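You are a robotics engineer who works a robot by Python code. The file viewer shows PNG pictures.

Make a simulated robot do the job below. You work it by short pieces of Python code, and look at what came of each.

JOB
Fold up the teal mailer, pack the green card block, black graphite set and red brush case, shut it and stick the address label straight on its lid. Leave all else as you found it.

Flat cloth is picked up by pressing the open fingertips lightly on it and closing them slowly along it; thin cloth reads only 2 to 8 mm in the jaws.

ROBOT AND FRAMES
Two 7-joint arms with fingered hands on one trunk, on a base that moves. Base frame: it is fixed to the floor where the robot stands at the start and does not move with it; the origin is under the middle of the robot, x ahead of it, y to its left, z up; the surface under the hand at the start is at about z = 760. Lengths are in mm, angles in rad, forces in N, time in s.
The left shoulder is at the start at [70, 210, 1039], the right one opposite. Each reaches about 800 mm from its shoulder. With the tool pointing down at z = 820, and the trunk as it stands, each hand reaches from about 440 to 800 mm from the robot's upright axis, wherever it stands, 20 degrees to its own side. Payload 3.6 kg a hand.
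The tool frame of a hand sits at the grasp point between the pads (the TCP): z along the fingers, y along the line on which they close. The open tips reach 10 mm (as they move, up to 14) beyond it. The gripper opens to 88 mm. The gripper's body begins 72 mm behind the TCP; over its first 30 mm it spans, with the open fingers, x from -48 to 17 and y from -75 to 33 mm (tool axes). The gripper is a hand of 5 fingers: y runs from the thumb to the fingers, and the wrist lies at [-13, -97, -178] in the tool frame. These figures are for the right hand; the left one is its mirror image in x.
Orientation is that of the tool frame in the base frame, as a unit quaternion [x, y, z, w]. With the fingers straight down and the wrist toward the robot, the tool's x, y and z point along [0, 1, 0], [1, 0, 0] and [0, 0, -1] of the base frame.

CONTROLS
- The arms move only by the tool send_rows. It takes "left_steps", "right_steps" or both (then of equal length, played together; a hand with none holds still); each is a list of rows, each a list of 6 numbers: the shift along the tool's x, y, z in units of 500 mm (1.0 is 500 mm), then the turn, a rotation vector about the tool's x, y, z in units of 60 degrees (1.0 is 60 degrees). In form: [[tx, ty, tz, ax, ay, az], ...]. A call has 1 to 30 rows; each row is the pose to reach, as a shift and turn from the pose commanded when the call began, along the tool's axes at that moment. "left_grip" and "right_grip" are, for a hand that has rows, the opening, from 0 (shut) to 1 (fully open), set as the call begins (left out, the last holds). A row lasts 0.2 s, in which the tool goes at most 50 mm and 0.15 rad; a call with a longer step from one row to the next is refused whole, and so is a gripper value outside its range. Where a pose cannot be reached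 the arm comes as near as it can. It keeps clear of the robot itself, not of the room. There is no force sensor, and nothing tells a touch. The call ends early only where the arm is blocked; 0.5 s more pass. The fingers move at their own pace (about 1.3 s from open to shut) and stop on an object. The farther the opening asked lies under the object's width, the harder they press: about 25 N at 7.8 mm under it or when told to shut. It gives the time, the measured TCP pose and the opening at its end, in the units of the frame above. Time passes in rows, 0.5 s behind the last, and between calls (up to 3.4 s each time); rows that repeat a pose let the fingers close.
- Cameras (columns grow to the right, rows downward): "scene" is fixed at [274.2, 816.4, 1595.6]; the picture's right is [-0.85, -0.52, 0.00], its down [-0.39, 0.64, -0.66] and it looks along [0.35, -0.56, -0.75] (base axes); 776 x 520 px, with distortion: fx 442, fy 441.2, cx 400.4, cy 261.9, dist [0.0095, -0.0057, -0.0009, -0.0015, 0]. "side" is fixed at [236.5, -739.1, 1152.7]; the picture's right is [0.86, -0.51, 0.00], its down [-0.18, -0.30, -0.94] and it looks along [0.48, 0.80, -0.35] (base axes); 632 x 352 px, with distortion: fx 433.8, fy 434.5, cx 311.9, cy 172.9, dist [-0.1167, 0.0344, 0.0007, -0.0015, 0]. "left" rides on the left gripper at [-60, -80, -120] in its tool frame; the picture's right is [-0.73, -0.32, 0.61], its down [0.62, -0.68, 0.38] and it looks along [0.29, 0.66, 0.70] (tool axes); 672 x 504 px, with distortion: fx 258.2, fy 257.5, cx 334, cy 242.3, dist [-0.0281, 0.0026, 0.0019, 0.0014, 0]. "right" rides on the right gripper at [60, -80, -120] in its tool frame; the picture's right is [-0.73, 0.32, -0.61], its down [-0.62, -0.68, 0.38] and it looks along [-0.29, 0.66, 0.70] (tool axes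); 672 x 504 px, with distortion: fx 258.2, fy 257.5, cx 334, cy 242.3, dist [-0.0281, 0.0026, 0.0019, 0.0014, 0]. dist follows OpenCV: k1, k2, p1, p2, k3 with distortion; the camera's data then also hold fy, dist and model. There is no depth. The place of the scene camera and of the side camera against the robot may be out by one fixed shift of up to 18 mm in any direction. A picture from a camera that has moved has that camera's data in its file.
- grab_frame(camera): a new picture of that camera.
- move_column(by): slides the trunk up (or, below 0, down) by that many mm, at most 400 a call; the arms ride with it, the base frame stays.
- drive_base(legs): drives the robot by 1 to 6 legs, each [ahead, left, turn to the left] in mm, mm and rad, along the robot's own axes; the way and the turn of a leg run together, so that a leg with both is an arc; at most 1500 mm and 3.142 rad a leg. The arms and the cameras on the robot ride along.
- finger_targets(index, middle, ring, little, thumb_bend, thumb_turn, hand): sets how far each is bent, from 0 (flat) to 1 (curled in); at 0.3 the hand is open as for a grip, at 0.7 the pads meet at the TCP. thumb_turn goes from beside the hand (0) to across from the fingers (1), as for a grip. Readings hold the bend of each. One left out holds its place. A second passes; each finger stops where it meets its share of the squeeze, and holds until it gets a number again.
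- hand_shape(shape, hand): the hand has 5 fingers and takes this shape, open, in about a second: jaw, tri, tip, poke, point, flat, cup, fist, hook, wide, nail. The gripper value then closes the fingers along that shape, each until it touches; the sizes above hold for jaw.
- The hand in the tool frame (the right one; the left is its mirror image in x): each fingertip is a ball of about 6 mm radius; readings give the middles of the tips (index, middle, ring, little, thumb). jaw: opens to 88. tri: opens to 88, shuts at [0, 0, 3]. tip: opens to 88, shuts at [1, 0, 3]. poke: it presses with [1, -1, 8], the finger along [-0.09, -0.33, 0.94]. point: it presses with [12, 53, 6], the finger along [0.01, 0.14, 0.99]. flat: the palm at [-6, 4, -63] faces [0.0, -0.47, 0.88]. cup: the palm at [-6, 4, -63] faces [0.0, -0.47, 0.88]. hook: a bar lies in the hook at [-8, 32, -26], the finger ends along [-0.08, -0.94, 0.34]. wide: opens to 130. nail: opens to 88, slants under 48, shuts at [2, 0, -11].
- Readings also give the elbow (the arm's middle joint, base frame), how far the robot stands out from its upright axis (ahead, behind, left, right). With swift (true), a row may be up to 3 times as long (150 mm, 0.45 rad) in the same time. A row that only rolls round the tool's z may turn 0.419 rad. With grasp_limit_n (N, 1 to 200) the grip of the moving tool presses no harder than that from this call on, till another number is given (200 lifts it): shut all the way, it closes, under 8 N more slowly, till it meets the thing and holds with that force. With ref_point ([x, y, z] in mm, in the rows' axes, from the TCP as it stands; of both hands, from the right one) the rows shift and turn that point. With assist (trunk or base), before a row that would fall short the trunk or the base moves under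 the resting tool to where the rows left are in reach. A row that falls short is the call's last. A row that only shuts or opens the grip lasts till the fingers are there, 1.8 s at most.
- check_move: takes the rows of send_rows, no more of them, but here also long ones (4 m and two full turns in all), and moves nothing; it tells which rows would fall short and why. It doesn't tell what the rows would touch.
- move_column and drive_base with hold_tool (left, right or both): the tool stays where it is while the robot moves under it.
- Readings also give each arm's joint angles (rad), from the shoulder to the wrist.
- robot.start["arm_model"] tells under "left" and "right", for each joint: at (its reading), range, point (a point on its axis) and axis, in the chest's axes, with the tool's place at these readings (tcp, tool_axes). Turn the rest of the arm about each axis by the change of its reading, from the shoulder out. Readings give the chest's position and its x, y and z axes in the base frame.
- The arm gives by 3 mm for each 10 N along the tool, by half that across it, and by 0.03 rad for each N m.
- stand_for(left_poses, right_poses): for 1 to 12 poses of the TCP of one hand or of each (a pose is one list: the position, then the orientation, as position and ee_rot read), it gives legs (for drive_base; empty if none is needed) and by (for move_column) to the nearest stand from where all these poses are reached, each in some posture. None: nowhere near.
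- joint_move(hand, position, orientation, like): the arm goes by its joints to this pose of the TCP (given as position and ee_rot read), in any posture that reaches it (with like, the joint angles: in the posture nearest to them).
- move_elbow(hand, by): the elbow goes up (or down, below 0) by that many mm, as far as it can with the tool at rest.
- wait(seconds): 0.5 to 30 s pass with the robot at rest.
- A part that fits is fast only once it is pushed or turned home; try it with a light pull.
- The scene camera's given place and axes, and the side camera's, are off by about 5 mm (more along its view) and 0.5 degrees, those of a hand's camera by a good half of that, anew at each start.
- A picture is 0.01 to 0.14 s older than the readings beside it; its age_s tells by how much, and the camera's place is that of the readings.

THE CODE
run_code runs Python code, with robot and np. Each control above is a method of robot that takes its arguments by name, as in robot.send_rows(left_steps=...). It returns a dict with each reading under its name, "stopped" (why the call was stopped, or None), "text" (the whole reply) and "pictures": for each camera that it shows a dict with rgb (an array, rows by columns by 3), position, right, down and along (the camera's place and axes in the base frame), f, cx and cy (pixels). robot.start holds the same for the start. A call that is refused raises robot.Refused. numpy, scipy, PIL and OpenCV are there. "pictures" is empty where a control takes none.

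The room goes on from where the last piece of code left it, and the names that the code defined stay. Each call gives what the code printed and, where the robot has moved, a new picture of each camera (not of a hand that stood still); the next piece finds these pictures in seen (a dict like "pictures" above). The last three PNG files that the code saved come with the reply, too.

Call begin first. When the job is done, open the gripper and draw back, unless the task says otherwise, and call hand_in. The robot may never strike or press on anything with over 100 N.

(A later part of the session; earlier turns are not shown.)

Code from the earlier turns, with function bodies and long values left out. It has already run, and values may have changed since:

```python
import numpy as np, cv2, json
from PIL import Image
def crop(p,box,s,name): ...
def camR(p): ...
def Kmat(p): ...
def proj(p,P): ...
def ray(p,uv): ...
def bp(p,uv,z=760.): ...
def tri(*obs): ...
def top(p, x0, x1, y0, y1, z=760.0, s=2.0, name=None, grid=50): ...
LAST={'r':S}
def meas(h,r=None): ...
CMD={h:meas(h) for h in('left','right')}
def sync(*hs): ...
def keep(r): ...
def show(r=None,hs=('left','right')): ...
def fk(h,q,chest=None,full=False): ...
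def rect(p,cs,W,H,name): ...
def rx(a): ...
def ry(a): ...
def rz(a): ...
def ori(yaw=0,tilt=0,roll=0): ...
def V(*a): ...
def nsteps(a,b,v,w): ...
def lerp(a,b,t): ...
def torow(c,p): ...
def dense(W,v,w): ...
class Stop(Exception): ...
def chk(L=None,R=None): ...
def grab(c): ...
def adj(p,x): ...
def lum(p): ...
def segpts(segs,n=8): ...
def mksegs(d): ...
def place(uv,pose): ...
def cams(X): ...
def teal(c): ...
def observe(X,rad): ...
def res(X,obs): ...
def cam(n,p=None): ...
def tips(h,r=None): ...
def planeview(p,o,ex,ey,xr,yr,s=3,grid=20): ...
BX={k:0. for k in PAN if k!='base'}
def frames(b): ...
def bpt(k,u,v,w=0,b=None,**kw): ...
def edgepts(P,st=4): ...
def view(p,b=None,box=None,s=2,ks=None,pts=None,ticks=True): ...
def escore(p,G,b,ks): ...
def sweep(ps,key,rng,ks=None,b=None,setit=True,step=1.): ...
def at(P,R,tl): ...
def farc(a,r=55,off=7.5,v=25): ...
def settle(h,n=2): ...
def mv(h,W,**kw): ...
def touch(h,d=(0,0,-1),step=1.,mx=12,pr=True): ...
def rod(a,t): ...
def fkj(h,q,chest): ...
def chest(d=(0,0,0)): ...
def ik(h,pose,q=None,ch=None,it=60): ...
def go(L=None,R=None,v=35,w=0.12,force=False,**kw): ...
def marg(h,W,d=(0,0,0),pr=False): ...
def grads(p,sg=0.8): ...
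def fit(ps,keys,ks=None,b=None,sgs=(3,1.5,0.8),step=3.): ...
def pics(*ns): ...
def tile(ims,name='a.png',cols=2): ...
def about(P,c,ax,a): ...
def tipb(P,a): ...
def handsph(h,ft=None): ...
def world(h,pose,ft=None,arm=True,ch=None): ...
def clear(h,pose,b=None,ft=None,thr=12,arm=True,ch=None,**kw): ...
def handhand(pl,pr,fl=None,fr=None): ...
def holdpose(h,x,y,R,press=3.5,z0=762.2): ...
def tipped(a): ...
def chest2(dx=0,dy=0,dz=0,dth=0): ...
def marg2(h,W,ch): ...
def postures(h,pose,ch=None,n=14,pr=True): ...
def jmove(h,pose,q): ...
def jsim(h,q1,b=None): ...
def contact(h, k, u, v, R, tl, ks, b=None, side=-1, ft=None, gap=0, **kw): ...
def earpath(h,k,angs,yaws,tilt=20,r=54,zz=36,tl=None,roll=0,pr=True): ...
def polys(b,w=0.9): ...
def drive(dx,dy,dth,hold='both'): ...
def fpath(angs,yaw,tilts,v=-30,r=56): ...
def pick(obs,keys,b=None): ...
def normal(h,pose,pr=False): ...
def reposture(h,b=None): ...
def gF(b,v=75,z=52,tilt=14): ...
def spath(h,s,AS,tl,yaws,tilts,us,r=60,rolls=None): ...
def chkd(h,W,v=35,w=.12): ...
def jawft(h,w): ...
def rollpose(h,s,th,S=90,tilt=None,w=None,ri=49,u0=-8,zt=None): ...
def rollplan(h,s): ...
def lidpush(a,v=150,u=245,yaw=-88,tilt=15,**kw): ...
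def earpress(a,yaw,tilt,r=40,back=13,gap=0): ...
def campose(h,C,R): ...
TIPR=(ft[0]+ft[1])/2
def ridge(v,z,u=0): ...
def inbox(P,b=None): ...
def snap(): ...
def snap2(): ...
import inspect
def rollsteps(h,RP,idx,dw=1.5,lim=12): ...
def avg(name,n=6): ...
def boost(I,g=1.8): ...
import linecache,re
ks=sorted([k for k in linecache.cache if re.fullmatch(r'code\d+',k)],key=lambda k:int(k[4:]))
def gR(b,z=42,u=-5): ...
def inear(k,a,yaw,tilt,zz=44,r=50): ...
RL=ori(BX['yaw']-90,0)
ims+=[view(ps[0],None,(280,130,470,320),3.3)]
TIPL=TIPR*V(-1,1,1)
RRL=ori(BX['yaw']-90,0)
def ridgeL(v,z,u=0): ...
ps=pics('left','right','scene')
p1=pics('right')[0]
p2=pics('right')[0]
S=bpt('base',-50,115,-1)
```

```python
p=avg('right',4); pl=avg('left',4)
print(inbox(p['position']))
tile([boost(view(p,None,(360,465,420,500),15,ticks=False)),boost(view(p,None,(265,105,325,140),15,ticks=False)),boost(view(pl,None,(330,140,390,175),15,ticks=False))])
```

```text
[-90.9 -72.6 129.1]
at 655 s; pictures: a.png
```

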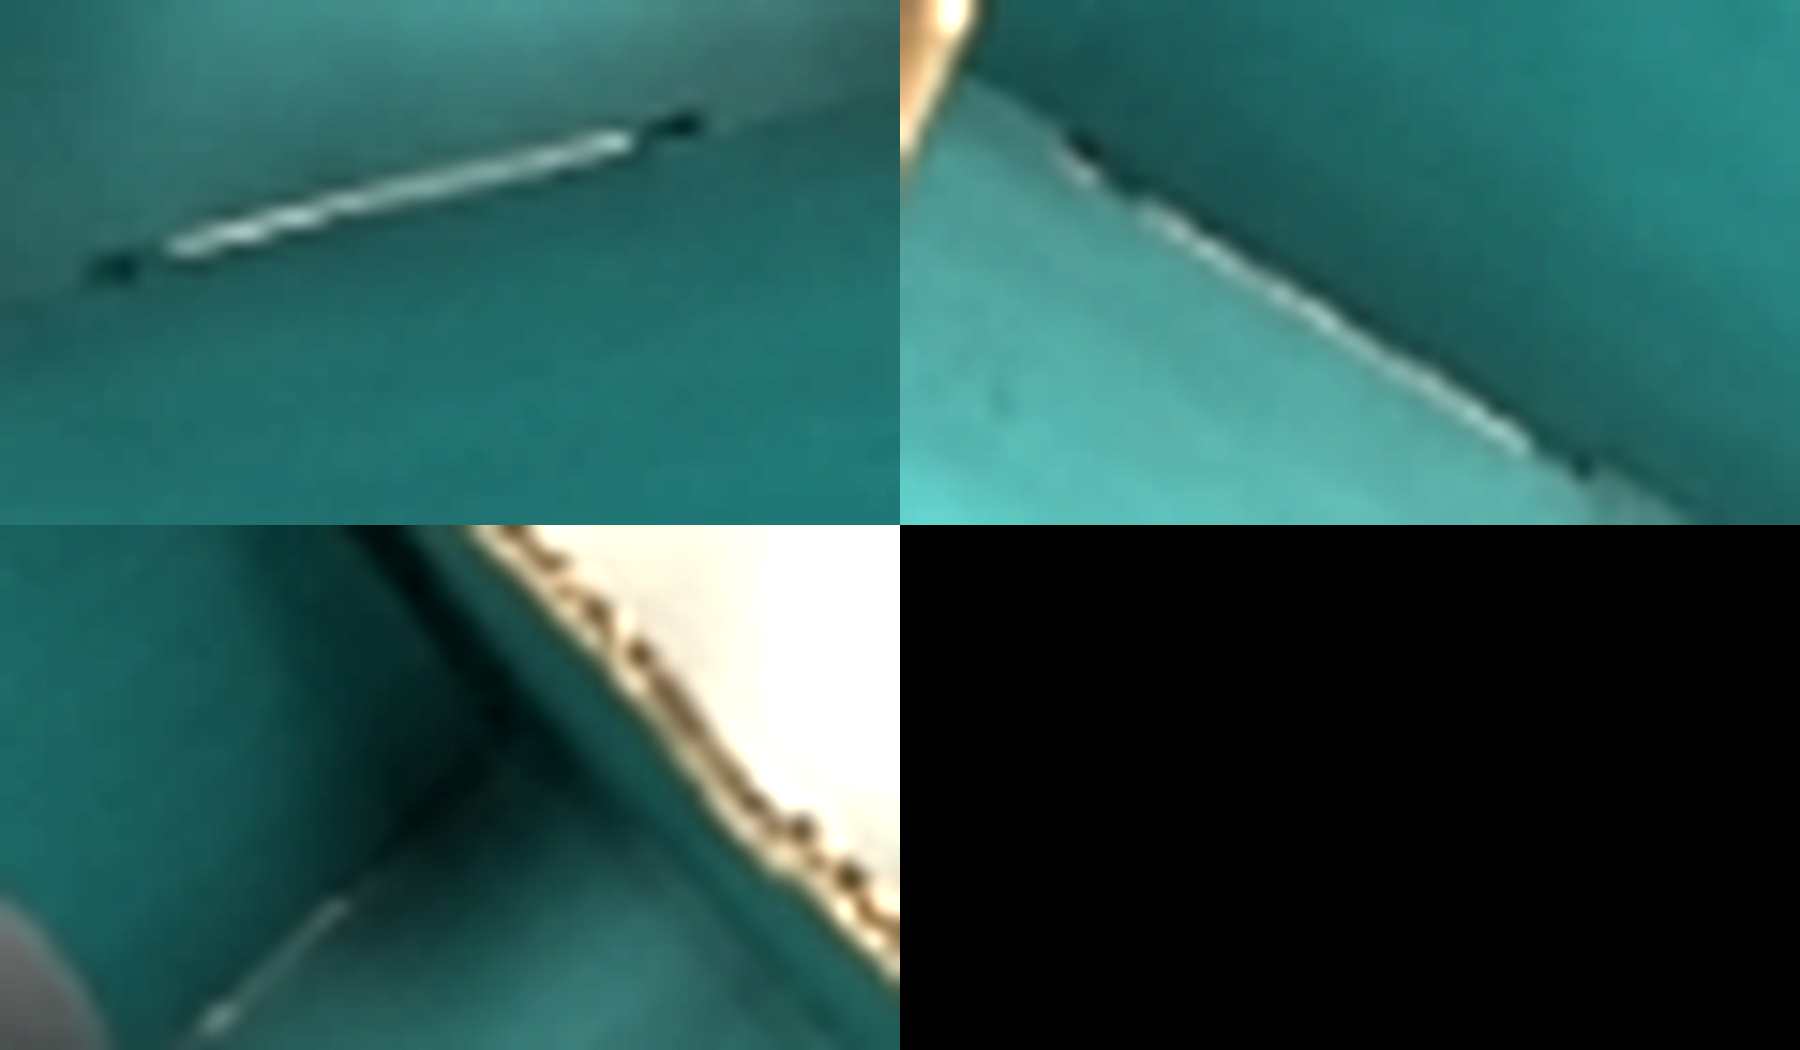

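```python
def gS(b,s,z=56,u=-5): return (bpt('base',u,s*118.2,z,b=b),ori(b['yaw']-s*90,0))
B2={**BX,'x':650,'y':510,'yaw':0}
mix=lambda t:{**BX,**{k:BX[k]+(B2[k]-BX[k])*t for k in('x','y','yaw')}}
WL=[gS(mix(t),1) for t in np.linspace(0,1,7)]; WR=[gS(mix(t),-1) for t in np.linspace(0,1,7)]
print(marg('left',WL),marg('right',WR))
go(R=(CMD['right'][0]+V(0,0,115),CMD['right'][1]),v=25,tol=14)
go(L=(WL[0][0]+V(0,0,55),WL[0][1]),R=(WR[0][0]+V(0,0,55),WR[0][1]),lg=.35,rg=.35,v=25)
print(chkd('left',WL),chkd('right',WR))
go(L=WL[0],R=WR[0],v=15)
go(L=[WL[0]]*3,R=[WR[0]]*3,lg=0,rg=0,lim=8,quiet=False)
go(L=WL[1:],R=WR[1:],v=8,w=.04,quiet=False)
go(L=[WL[-1]]*3,R=[WR[-1]]*3,lg=.35,rg=.35)
go(L=(WL[-1][0]+V(0,0,70),WL[-1][1]),R=(WR[-1][0]+V(0,0,70),WR[-1][1]),v=25)
BX.update(x=650,y=510,yaw=0)
ps=pics('left','right','scene'); print(fit(ps,['x','y','yaw'],ks=['base','SL','F','B','lid','SR','TL','TR']))
tile([view(ps[0],BX,None,1.4),view(ps[1],BX,None,1.4)])
```

```text
[0.47, 0.65, 0.75, 0.67, 0.6, 0.53, 0.45] [0.36, 0.41, 0.45, 0.49, 0.52, 0.56, 0.6]
every row is in reach every row is in reach
left [565.1 551.1 817.8] err [ 0.8 -1.9  0.2] [ 0.  -0.1 -0.1] w 5.0 q [ 1.7   0.53 -2.49  1.67 -0.45  0.16  1.89] elb [ 423.  798. 1216.]
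right [632.7 326.9 816.9] err [-0.1  0.1 -0.7] [-0.   0.2  0.2] w 3.7 q [ 1.22  0.48 -1.63  0.99 -1.02  1.13  1.54] elb [ 424.  118. 1104.]
t 662.5 stopped None base [85.0, 442.2, 0.012] chest [87.9, 441.8, 1204.8]
left [644.4 626.4 816.2] err [-0.6 -1.8 -1.4] [ 0.3  0.  -0.2] w 5.0 q [ 1.44  0.55 -2.14  1.03 -0.51  0.85  1.48] elb [ 419.  797. 1157.]
right [645.3 393.3 816.4] err [ 0.3  1.5 -1.2] [-0.3  0.1  0.3] w 3.7 q [ 1.23  0.41 -1.69  1.08 -1.1   0.86  1.94] elb [ 434.  136. 1107.]
t 666.6 stopped None base [85.0, 442.2, 0.012] chest [88.3, 441.9, 1206.0]
{'x': 649.5, 'y': 508.7, 'yaw': -0.1}
at 670 s; pictures: scene, right, left, side, a.png
```

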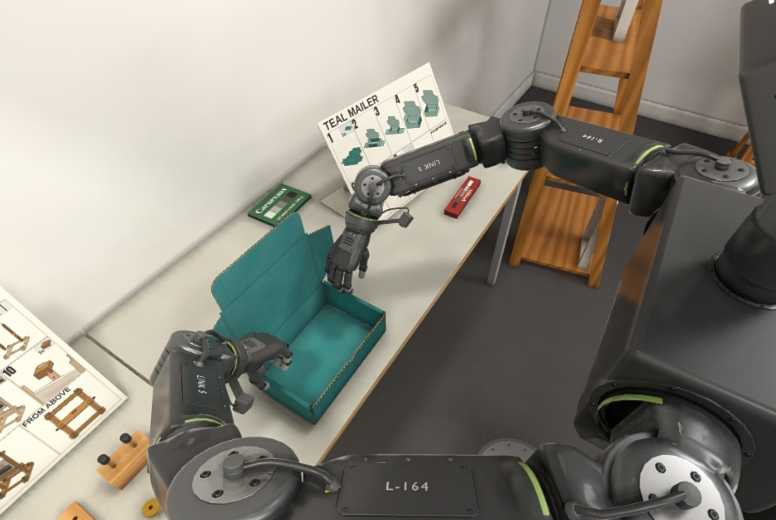

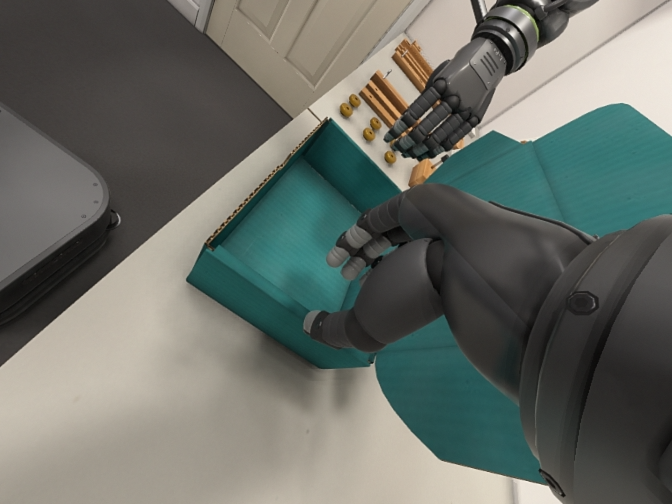

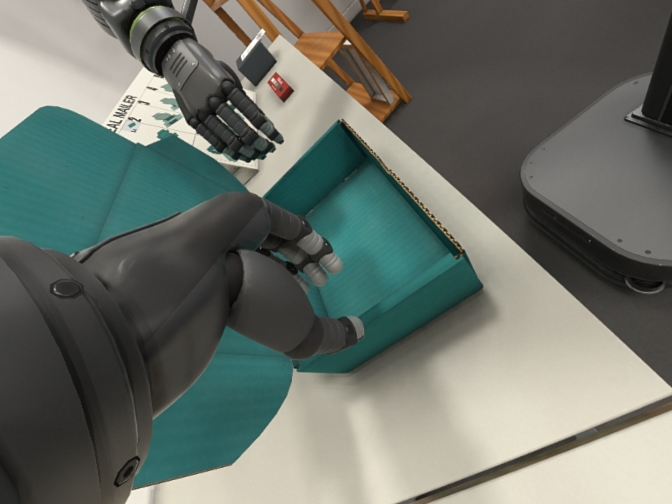

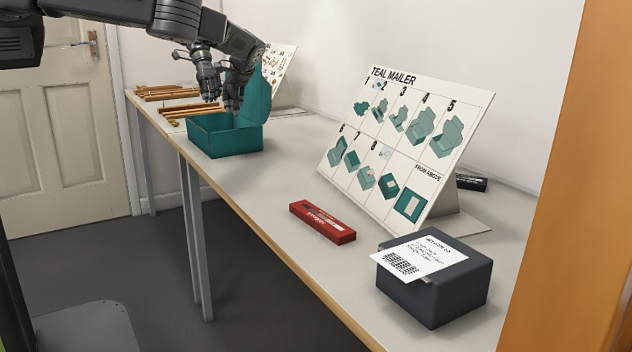

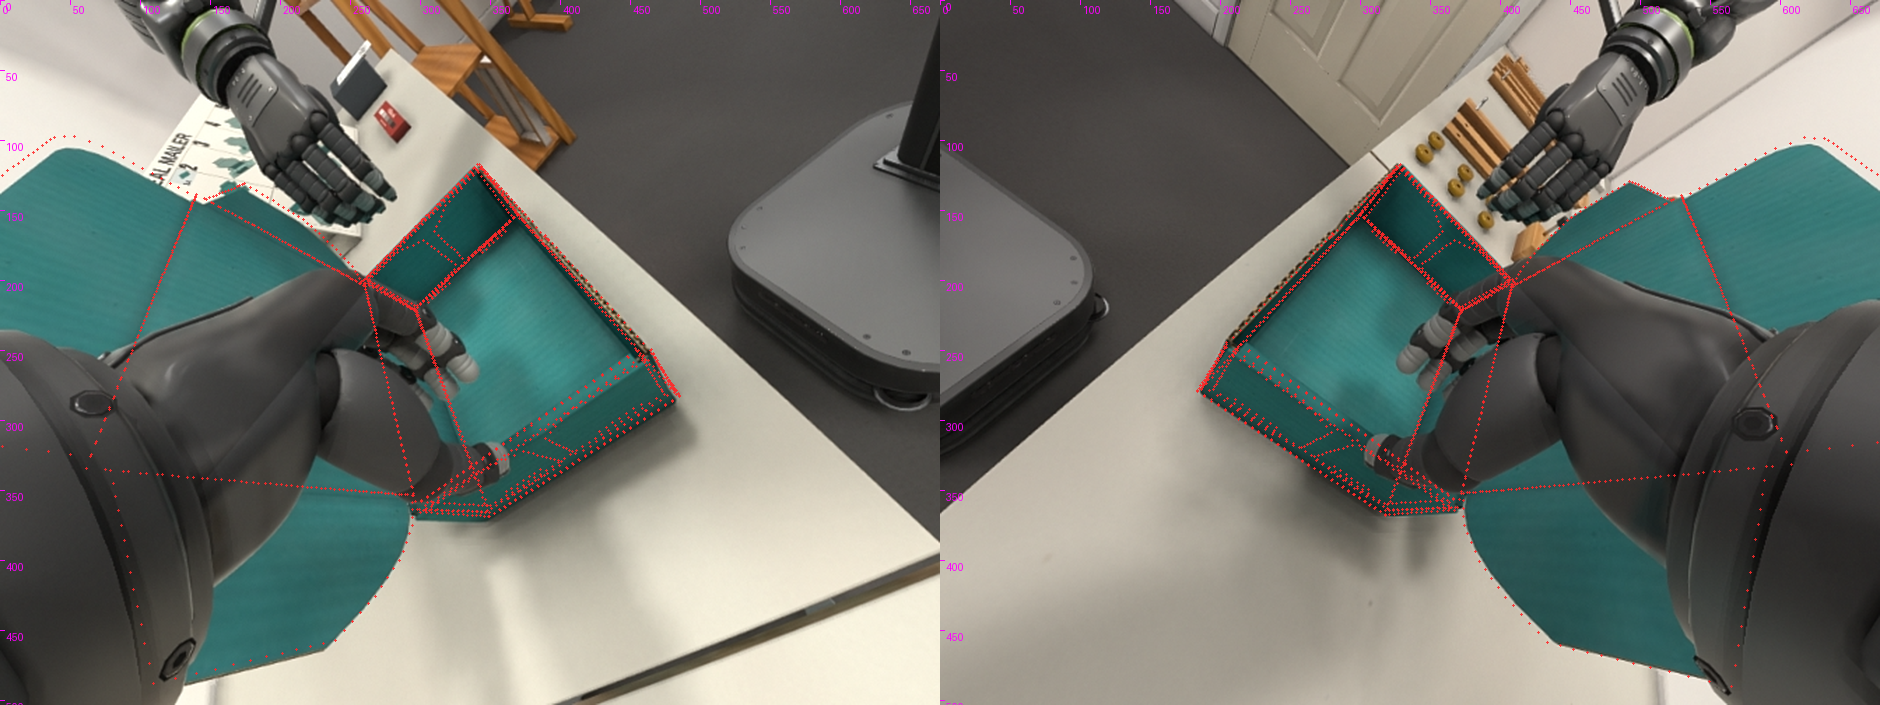

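```python
print(sweep(ps,'lid',(-8,5),ks=['lid','tuck'],step=.5))
LP=(V(480,720,980),ori(-60,15))
P1=(V(660,250,960),ori(40,10)); P2=(V(800,235,930),ori(0,25))
W=[(CMD['right'][0]+V(-20,-40,40),CMD['right'][1]),P1,P2]
for p in dense({'right':W},35,.12)['right']: 
    c=clear('right',p,thr=25)
    if c: print(p[0].round(),c)
print(chkd('right',W),chkd('left',[(CMD['left'][0]+V(-20,30,40),CMD['left'][1]),LP]))
```

```text
(-1.0, 1.4)
right hand would fall short: row 16, 17 (row 16: joint 5, 7 at its end (1 is at the shoulder); short by 9.0 mm and 0.07 rad; another posture of the arm reaches the last pose; with assist the robot looks for a place from which the rows are in reach) every row is in reach
at 670 s; pictures: scene, side
```

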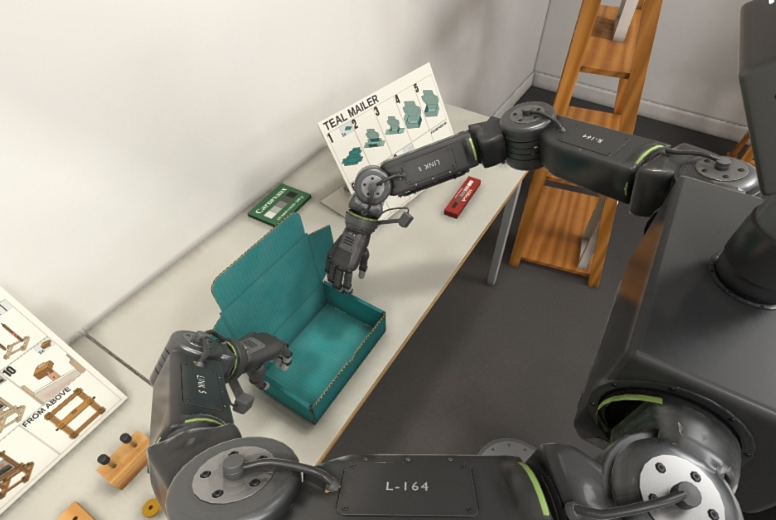

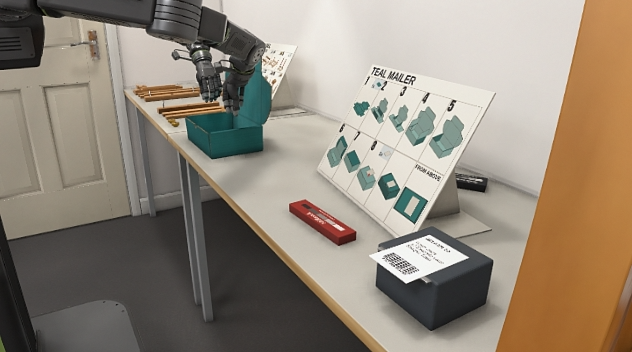

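```python
P1=(V(640,230,980),ori(30,15))
go(L=[(CMD['left'][0]+V(-20,30,40),CMD['left'][1]),LP],R=[W[0],P1])
print(LAST['r']['right_joint angles']); postures('right',P1); postures('right',P2)
print(chkd('right',[P2]))
```

```text
[0.387, 0.536, -0.113, 1.95, -2.327, 1.311, 3.011]
right 0.58 [ 1.49  1.16 -1.73  1.94  1.   -0.52  0.58] elb [ 307.  -35. 1191.]
right 0.57 [ 0.78  1.07 -0.85  1.94  1.02 -0.8   0.29] elb [ 290.  -24. 1102.]
right 0.47 [ 1.56  1.16 -1.82  1.94 -2.15  0.49 -2.53] elb [ 309.  -34. 1199.]
right 0.05 [ 0.38  0.48 -0.06  1.94 -2.35  1.35  2.95] elb [288.  96. 965.]
right 0.74 [ 1.31  0.68 -1.67  1.34  0.28 -0.67  1.44] elb [ 406.   66. 1140.]
right 0.69 [ 1.08  0.66 -1.29  1.34  0.26 -0.72  1.15] elb [ 391.   69. 1094.]
right 0.57 [ 0.64  0.26 -0.29  1.34  0.11 -0.84  0.31] elb [358. 166. 984.]
right -0.0 [ 1.28  0.68 -1.62  1.34 -2.87  0.68 -1.74] elb [ 404.   66. 1134.]
right hand would fall short: row 4, 5 (row 4: joint 5, 7 at its end (1 is at the shoulder); short by 16.0 mm and 0.07 rad; another posture of the arm reaches the last pose; with assist the robot looks for a place from which the rows are in reach)
at 674 s; pictures: scene, right, left, side
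```

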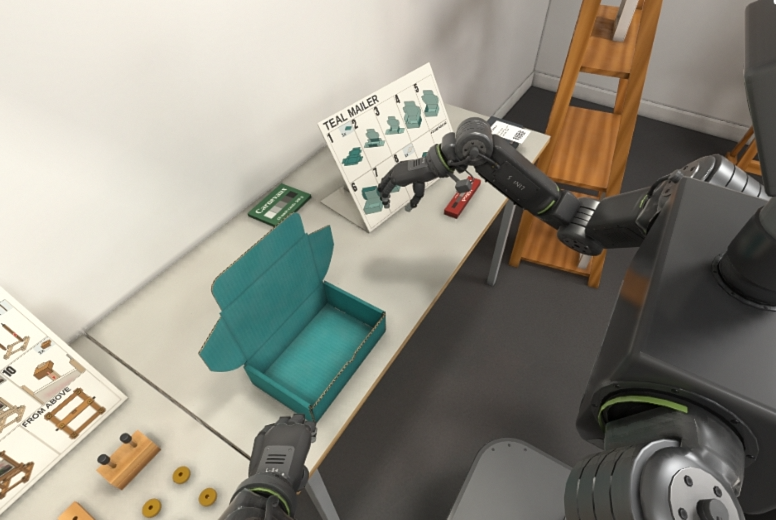

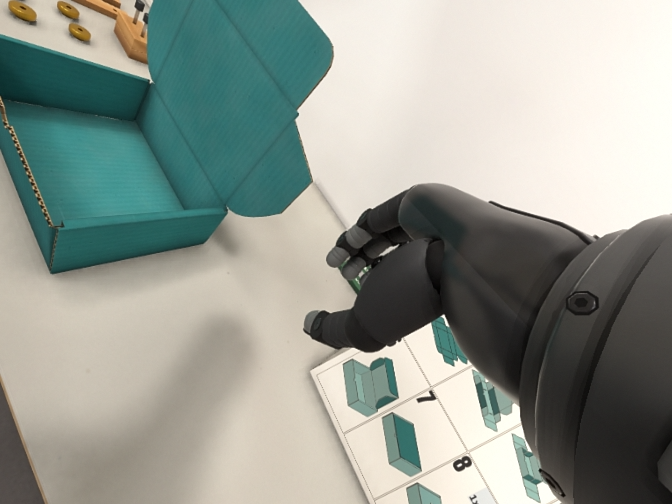

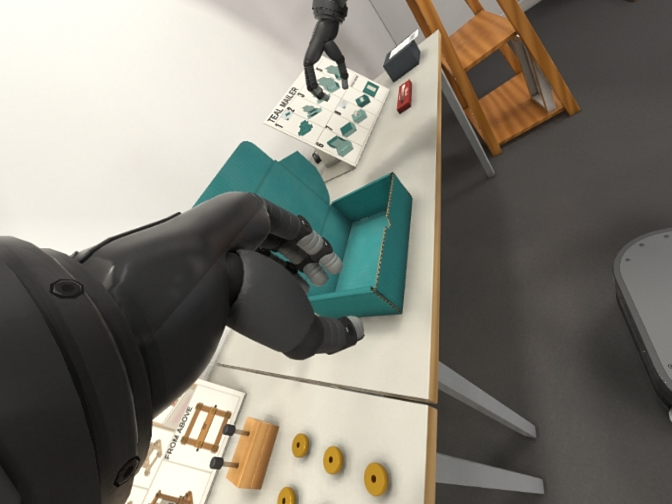

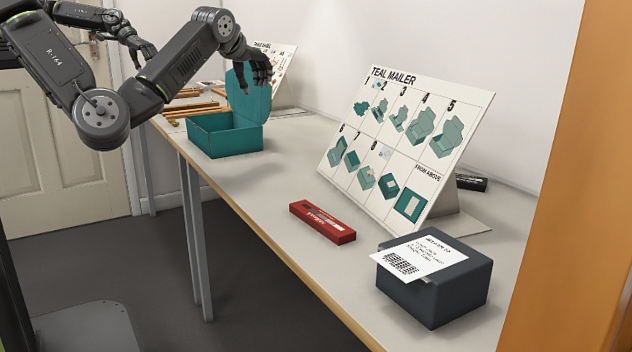

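```python
go(R=(V(560,170,1020),ori(30,15)))
P=(V(570,170,1020),ori(20,18)); q=ik('right',P,[1.49,1.16,-1.73,1.94,1.,-0.52,0.58])[1]; s=jsim('right',q); print(q.round(2),s)
if not s[0] or min(s[0].values())>45:
    jmove('right',P,q)
    W=[(V(700,235,970),ori(10,20)),P2]
    go(R=W); settle('right',2)
    pA=pics('right')[0]; view(pA,None,None,2).save('a.png')
```

```text
[ 1.42  1.51 -1.6   2.25  0.85 -0.61  0.76] ({}, array([ 503.,  169., 1020.]), array([ 602.,  379., 1197.]))
right [ 570.5  170.4 1020.1] err [0.5 0.4 0.1] [-0.2 -0.1  0.3] w 31.9 q [ 1.2   1.52 -1.37  2.26  0.85 -0.63  0.74] elb [ 207.  -69. 1195.]
t 679.1 stopped None base [85.0, 442.2, 0.012] chest [85.8, 442.4, 1207.7]
at 683 s; pictures: scene, right, side, a.png
```

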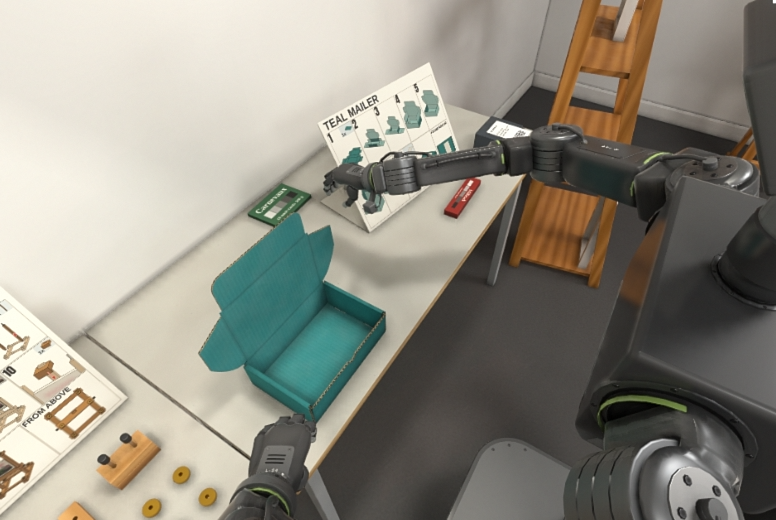

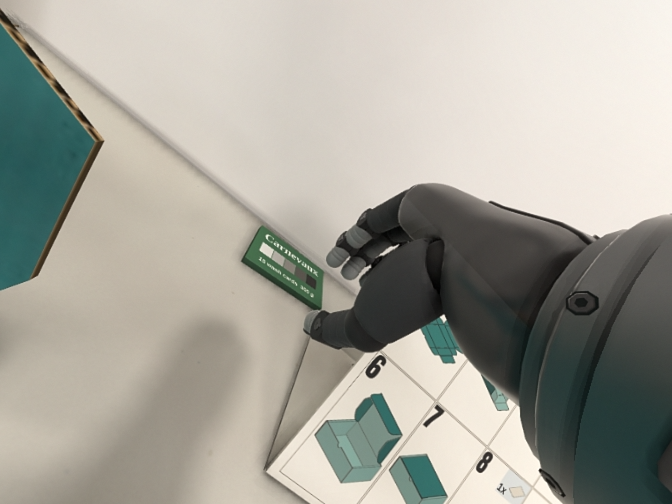

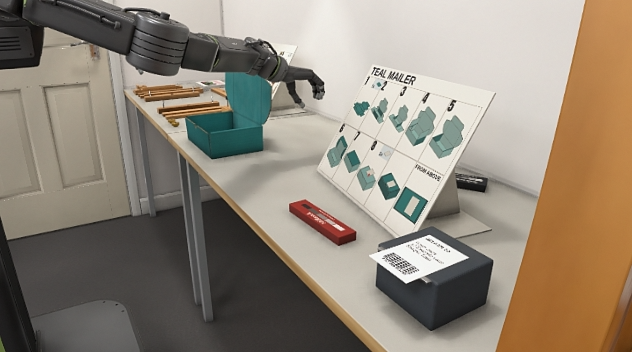

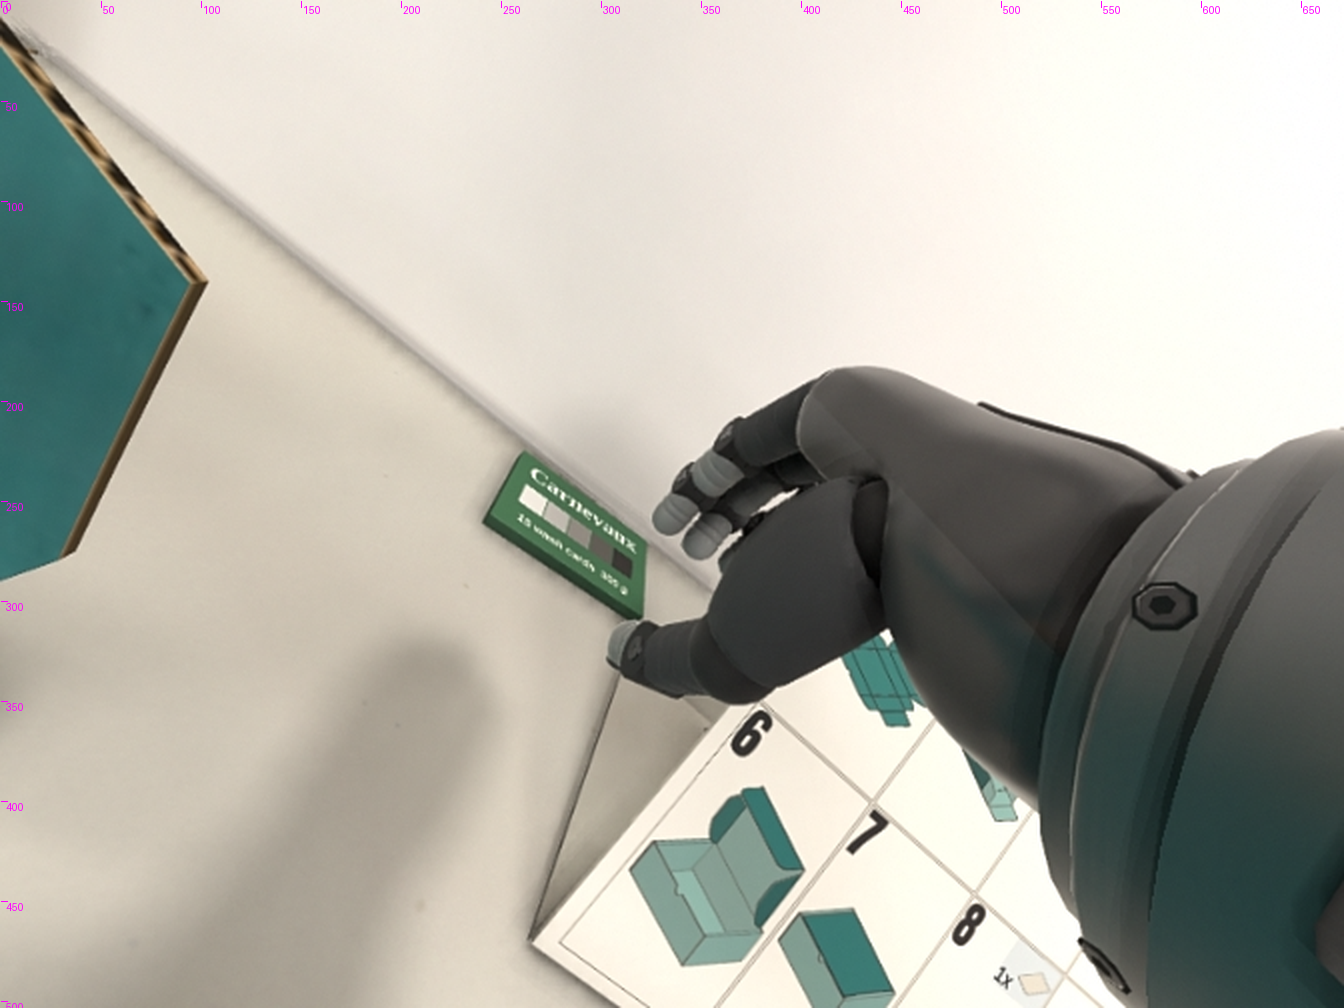

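```python
pA=avg('right',3); pS=avg('scene',3); pD=avg('side',3)
tile([view(pA,None,(230,215,335,320),8),view(pS,None,(240,170,345,240),8),view(pD,None,(440,160,500,205),12),Image.fromarray(np.array(top(pS,880,1180,40,340,773,2.6,'b.png')) if False else np.zeros((10,10,3),np.uint8))])
```

```text
at 683 s; pictures: a.png
```

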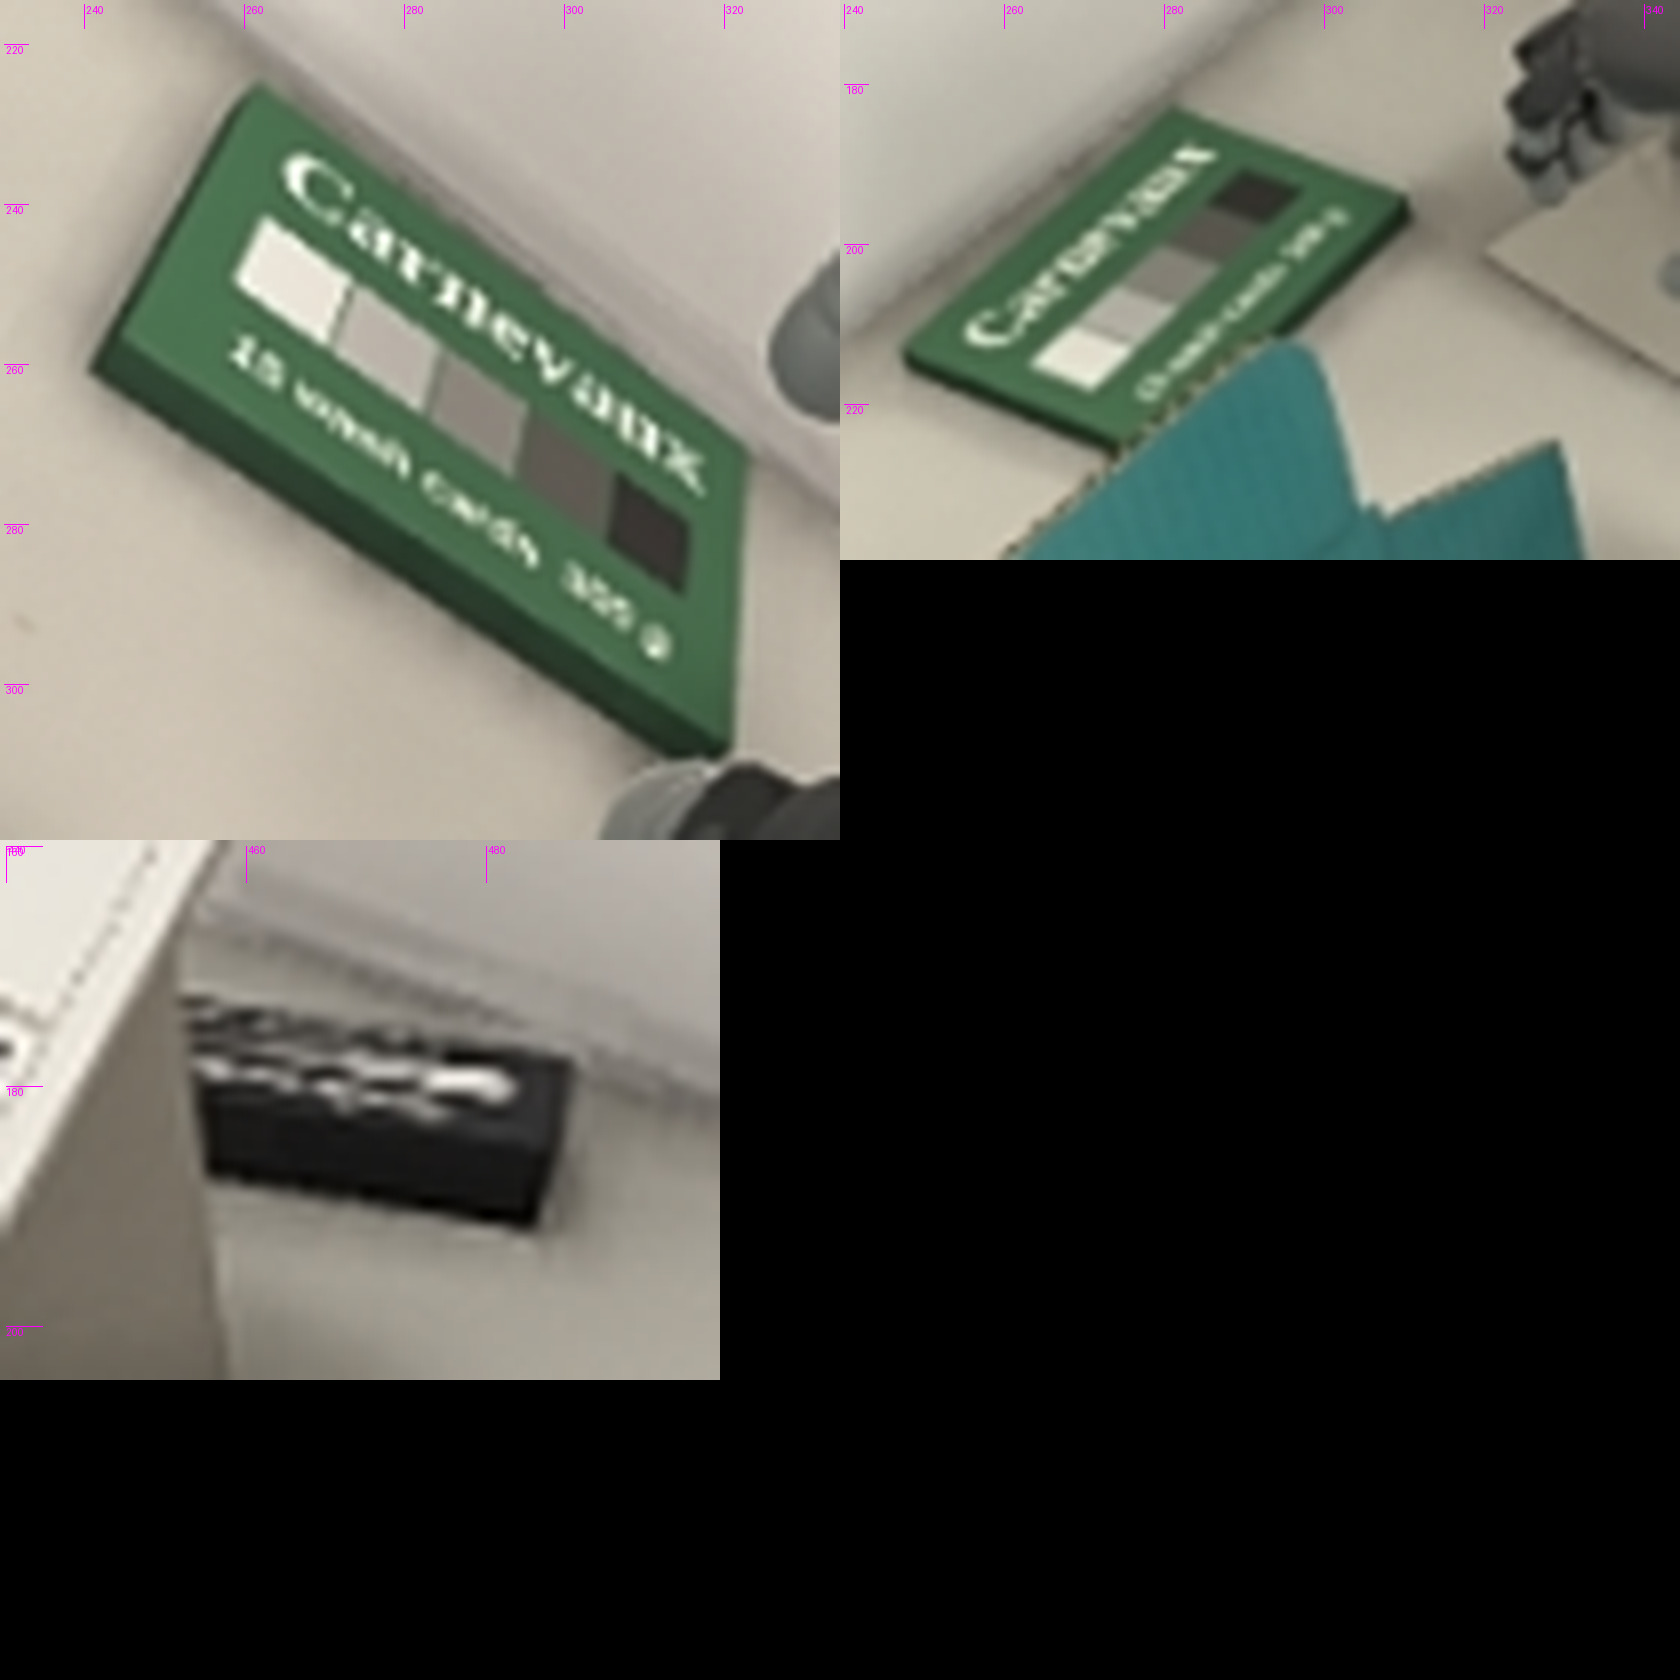

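```python
def px(x,y,box,s,off=(0,0)): return ((x-off[0])/s+box[0]-.5,(y-off[1])/s+box[1]-.5)
a=lambda x,y:px(x,y,(230,215),8); s_=lambda x,y:px(x,y,(240,170),8,(840,0)); d_=lambda x,y:px(x,y,(440,160),12,(0,840))
for A_,S_ in ((a(257,81),s_(902,350)),(a(750,453),s_(1172,103)),(a(732,745),s_(1410,197))):
    print(tri((pA,A_),(pS,S_)))
B_=bp(pA,a(87,372),760.3); print('bottom',B_, 'top corner rays',[bp(pA,a(122,335),z).round(1) for z in (770,773,776)])
for z in (773,775): print([bp(pA,a(*c),z).round(1).tolist() for c in ((257,81),(750,453),(732,745),(122,335))])
print('graphite',bp(pD,d_(537,1230),760.3),bp(pD,d_(207,1177),760.3),[bp(pD,d_(555,1145),z).round() for z in (778,782)],bp(pD,d_(578,1058),780))
print('table back',bp(pA,(150,122),760.3),bp(pA,(340,280),760.3),bp(pS,(245,208),760.3),bp(pD,d_(700,1115),760.3),bp(pD,d_(220,935),760.3))
print('stand foot',bp(pS,s_(1487,250),762))
```

```text
(array([1093.66986506,  275.95996414,  770.78618063]), [0.6, 0.6])
(array([1109.4016692 ,  123.74269816,  766.61602013]), [0.2, 0.2])
(array([997.52190686, 123.24531026, 771.90409977]), [0.7, 0.7])
bottom [989.16400361 269.23636391 760.3       ] top corner rays [array([991.1, 268.9, 770. ]), array([987.1, 269.2, 773. ]), array([983. , 269.6, 776. ])]
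[[1090.7, 275.8, 773.0], [1098.0, 128.1, 773.0], [996.8, 123.2, 773.0], [987.1, 269.2, 773.0]]
[[1087.1, 276.0, 775.0], [1094.4, 129.6, 775.0], [994.0, 124.7, 775.0], [984.4, 269.5, 775.0]]
graphite [1041.68383684 -160.66323064  760.3       ] [1006.12463541 -107.93150936  760.3       ] [array([1043., -161.,  778.]), array([1034., -167.,  782.])] [1081.48969824 -135.97574163  780.        ]
table back [1152.00645748  533.53761714  760.3       ] [1136.99583673   70.99563058  760.3       ] [1124.29310348  257.02591367  760.3       ] [1122.16042287 -138.72942331  760.3       ] [1119.92829338  -11.15471544  760.3       ]
stand foot [964.31482447 124.00646518 762.        ]
at 683 s; pictures: none, as the robot has not moved
```

```python
go(R=[(V(700,235,990),ori(10,20)),(V(500,190,1100),ori(25,25))],L=[(V(480,700,1040),ori(-45,20)),(V(490,660,1100),ori(-25,25))])
print(LAST['r']['text'][-520:]); print(LAST['r']['left_joint angles'])
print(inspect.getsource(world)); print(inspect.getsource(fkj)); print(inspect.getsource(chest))
ps=pics('left','right','scene'); tile([view(ps[0],None,None,1.4),view(ps[1],None,None,1.4)])
```

```text
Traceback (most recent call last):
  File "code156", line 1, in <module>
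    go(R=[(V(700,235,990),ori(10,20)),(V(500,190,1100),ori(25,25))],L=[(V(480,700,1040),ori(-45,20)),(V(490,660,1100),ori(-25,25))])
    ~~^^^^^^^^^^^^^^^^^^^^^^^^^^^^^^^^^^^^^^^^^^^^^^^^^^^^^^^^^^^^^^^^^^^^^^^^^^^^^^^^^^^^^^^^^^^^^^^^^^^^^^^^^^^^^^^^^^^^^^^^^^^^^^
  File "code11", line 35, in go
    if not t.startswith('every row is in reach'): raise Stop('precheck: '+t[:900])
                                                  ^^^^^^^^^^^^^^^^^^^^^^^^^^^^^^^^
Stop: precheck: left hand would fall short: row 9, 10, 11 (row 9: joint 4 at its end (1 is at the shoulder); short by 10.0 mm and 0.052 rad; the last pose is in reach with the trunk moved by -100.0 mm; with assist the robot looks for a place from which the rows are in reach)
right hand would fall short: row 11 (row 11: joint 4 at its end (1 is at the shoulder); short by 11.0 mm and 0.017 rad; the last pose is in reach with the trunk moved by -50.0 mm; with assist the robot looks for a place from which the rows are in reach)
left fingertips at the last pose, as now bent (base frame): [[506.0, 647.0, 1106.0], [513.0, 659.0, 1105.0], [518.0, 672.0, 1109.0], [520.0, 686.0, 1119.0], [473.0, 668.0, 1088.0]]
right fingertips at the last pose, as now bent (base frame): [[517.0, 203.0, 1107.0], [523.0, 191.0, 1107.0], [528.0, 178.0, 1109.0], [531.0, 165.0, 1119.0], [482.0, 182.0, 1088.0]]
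at 683 s; pictures: scene, side
```

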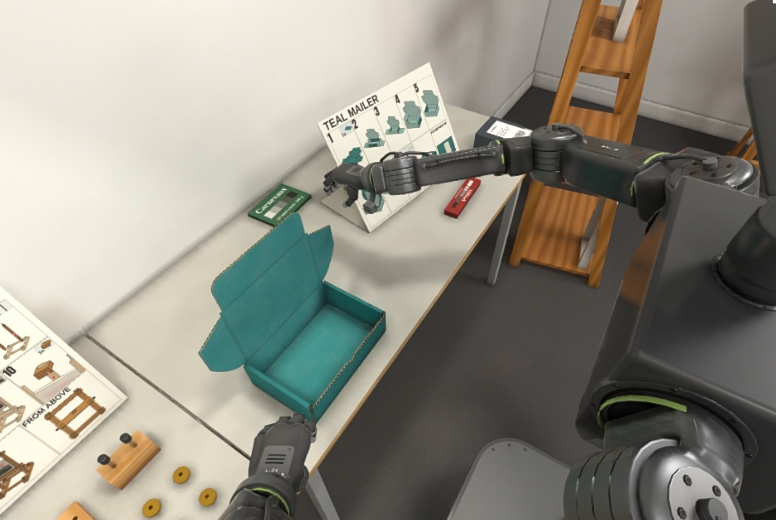

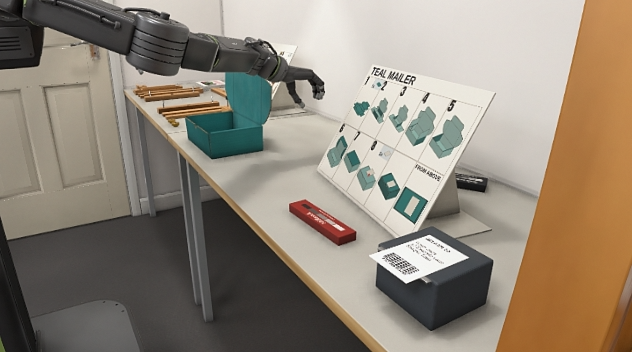

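```python
go(R=[(V(700,235,990),ori(10,20)),(V(520,190,1010),ori(25,25))],L=[(V(520,680,1010),ori(-25,25))])
print(LAST['r']['text'][-420:]); print(LAST['r']['left_joint angles'],LAST['r']['right_joint angles'])
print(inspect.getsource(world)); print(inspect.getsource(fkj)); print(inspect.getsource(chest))
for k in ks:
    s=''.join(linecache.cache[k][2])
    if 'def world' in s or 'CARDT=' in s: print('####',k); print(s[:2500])
```

```text
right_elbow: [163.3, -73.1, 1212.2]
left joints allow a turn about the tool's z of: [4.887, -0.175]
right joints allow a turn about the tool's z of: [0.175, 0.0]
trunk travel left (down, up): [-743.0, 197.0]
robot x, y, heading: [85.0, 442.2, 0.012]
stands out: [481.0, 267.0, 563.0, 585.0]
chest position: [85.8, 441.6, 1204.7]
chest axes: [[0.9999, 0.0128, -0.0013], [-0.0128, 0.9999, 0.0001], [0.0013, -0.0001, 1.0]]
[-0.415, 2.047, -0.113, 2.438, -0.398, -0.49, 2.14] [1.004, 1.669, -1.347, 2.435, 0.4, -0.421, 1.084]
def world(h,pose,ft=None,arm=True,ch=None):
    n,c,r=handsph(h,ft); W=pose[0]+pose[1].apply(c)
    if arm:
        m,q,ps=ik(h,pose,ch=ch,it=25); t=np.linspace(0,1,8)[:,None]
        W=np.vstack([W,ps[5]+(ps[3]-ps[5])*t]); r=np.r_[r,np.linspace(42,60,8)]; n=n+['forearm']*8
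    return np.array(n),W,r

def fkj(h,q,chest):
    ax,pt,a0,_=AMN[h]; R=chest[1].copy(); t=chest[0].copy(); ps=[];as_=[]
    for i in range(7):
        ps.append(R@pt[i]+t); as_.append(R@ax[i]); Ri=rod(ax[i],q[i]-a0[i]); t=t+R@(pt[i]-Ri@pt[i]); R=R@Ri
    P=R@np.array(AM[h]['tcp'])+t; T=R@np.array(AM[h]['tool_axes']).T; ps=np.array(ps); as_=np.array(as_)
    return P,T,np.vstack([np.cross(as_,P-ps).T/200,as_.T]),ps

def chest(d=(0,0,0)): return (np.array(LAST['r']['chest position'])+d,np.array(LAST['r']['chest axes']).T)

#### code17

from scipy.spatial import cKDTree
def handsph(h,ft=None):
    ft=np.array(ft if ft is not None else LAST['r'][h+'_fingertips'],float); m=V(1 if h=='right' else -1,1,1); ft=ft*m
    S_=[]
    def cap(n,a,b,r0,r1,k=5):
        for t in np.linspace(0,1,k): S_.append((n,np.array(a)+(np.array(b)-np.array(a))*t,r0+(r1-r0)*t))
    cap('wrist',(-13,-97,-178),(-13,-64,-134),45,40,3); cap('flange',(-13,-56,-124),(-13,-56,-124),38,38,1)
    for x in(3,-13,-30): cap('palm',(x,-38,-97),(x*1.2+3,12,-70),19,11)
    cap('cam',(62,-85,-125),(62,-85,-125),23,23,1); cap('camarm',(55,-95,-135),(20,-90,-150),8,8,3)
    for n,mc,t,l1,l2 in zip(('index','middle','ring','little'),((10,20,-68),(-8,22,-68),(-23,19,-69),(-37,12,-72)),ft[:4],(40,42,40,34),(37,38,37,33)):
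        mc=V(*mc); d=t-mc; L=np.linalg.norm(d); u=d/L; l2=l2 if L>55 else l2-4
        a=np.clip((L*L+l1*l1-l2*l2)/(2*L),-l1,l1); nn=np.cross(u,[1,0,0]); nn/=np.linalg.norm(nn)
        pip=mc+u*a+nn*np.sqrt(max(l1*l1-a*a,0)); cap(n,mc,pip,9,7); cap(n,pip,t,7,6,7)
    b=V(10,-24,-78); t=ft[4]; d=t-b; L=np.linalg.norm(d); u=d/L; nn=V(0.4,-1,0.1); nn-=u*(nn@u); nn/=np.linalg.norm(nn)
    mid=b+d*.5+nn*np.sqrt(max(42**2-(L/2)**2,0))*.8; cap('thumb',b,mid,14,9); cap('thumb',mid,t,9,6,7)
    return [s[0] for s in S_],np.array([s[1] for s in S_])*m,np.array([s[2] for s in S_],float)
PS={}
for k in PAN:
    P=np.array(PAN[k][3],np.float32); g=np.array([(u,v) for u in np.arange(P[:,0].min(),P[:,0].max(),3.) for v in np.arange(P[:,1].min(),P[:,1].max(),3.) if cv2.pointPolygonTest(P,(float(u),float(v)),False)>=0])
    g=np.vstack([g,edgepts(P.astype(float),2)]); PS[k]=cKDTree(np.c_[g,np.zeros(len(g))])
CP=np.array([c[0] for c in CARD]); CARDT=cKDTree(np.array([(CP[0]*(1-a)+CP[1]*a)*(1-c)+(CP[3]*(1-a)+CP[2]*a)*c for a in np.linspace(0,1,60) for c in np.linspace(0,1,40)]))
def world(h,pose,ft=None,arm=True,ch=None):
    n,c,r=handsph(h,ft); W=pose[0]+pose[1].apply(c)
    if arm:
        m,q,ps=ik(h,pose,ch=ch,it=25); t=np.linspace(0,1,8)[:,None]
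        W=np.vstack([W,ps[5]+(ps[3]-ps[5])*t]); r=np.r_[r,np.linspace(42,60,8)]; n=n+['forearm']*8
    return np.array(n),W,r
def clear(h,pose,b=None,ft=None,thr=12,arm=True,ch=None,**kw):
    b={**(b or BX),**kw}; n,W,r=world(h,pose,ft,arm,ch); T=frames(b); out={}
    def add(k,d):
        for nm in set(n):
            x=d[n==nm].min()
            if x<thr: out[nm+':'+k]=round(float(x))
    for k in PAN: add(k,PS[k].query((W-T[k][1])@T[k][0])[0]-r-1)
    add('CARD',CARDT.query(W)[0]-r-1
at 688 s; pictures: scene, right, left, side
```

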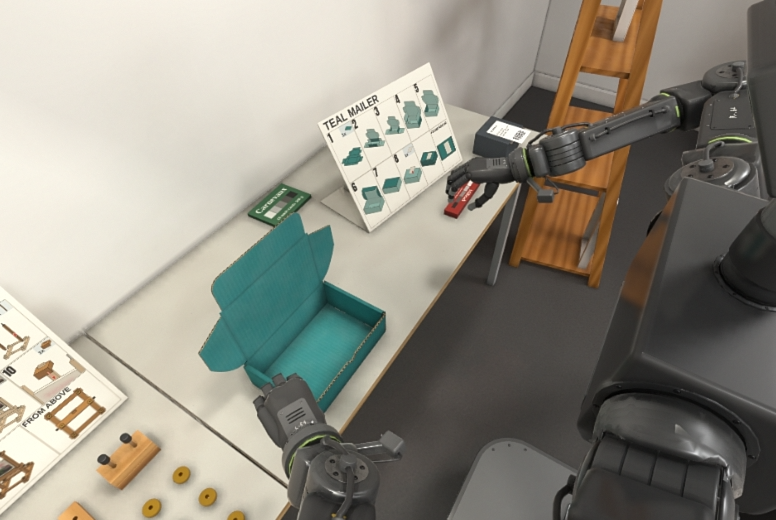

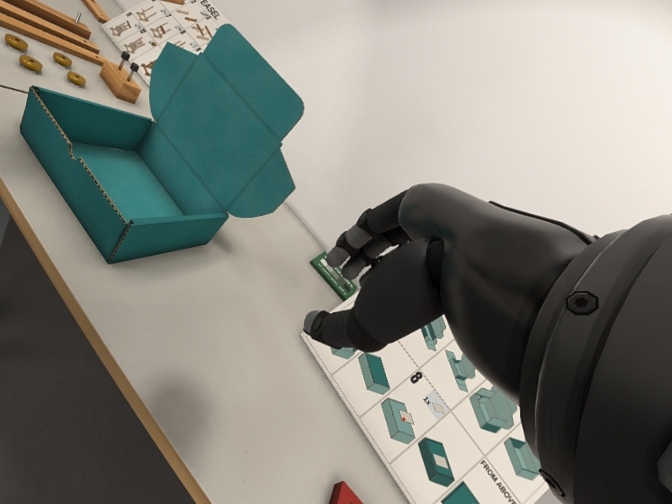

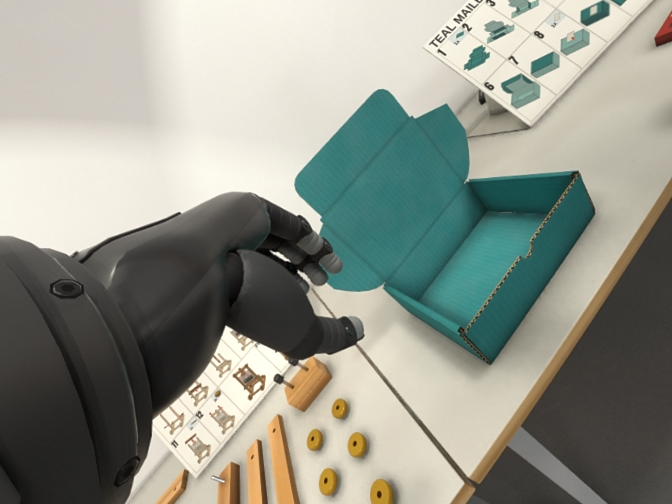

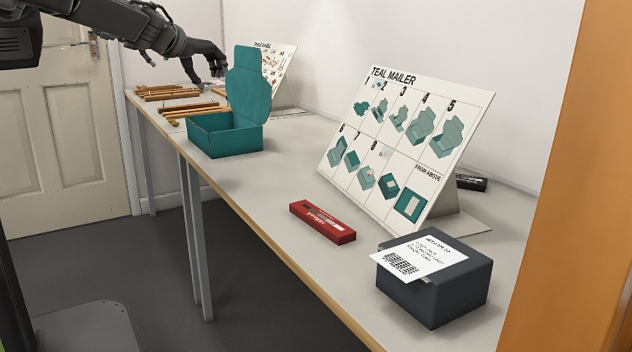

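```python
pS=avg('scene',2); pD=avg('side',2)
tile([view(pS,None,(440,0,776,330),2.8),view(pD,None,(380,0,632,352),2.6)])
for uv in [(516,264),(597,287),(492,283),(740,165),(727,157)]: print(uv,bp(pS,uv,0).round())
print('table right corner',bp(pS,(551,136),760).round(),bp(pS,(447,104),760).round())
```

```text
(516, 264) [ 524. -648.    0.]
(597, 287) [ 157. -710.    0.]
(492, 283) [ 574. -481.   -0.]
(740, 165) [ -315. -2079.     0.]
(727, 157) [ -241. -2127.     0.]
table right corner [ 517. -539.  760.] [ 908. -540.  760.]
at 688 s; pictures: a.png
```

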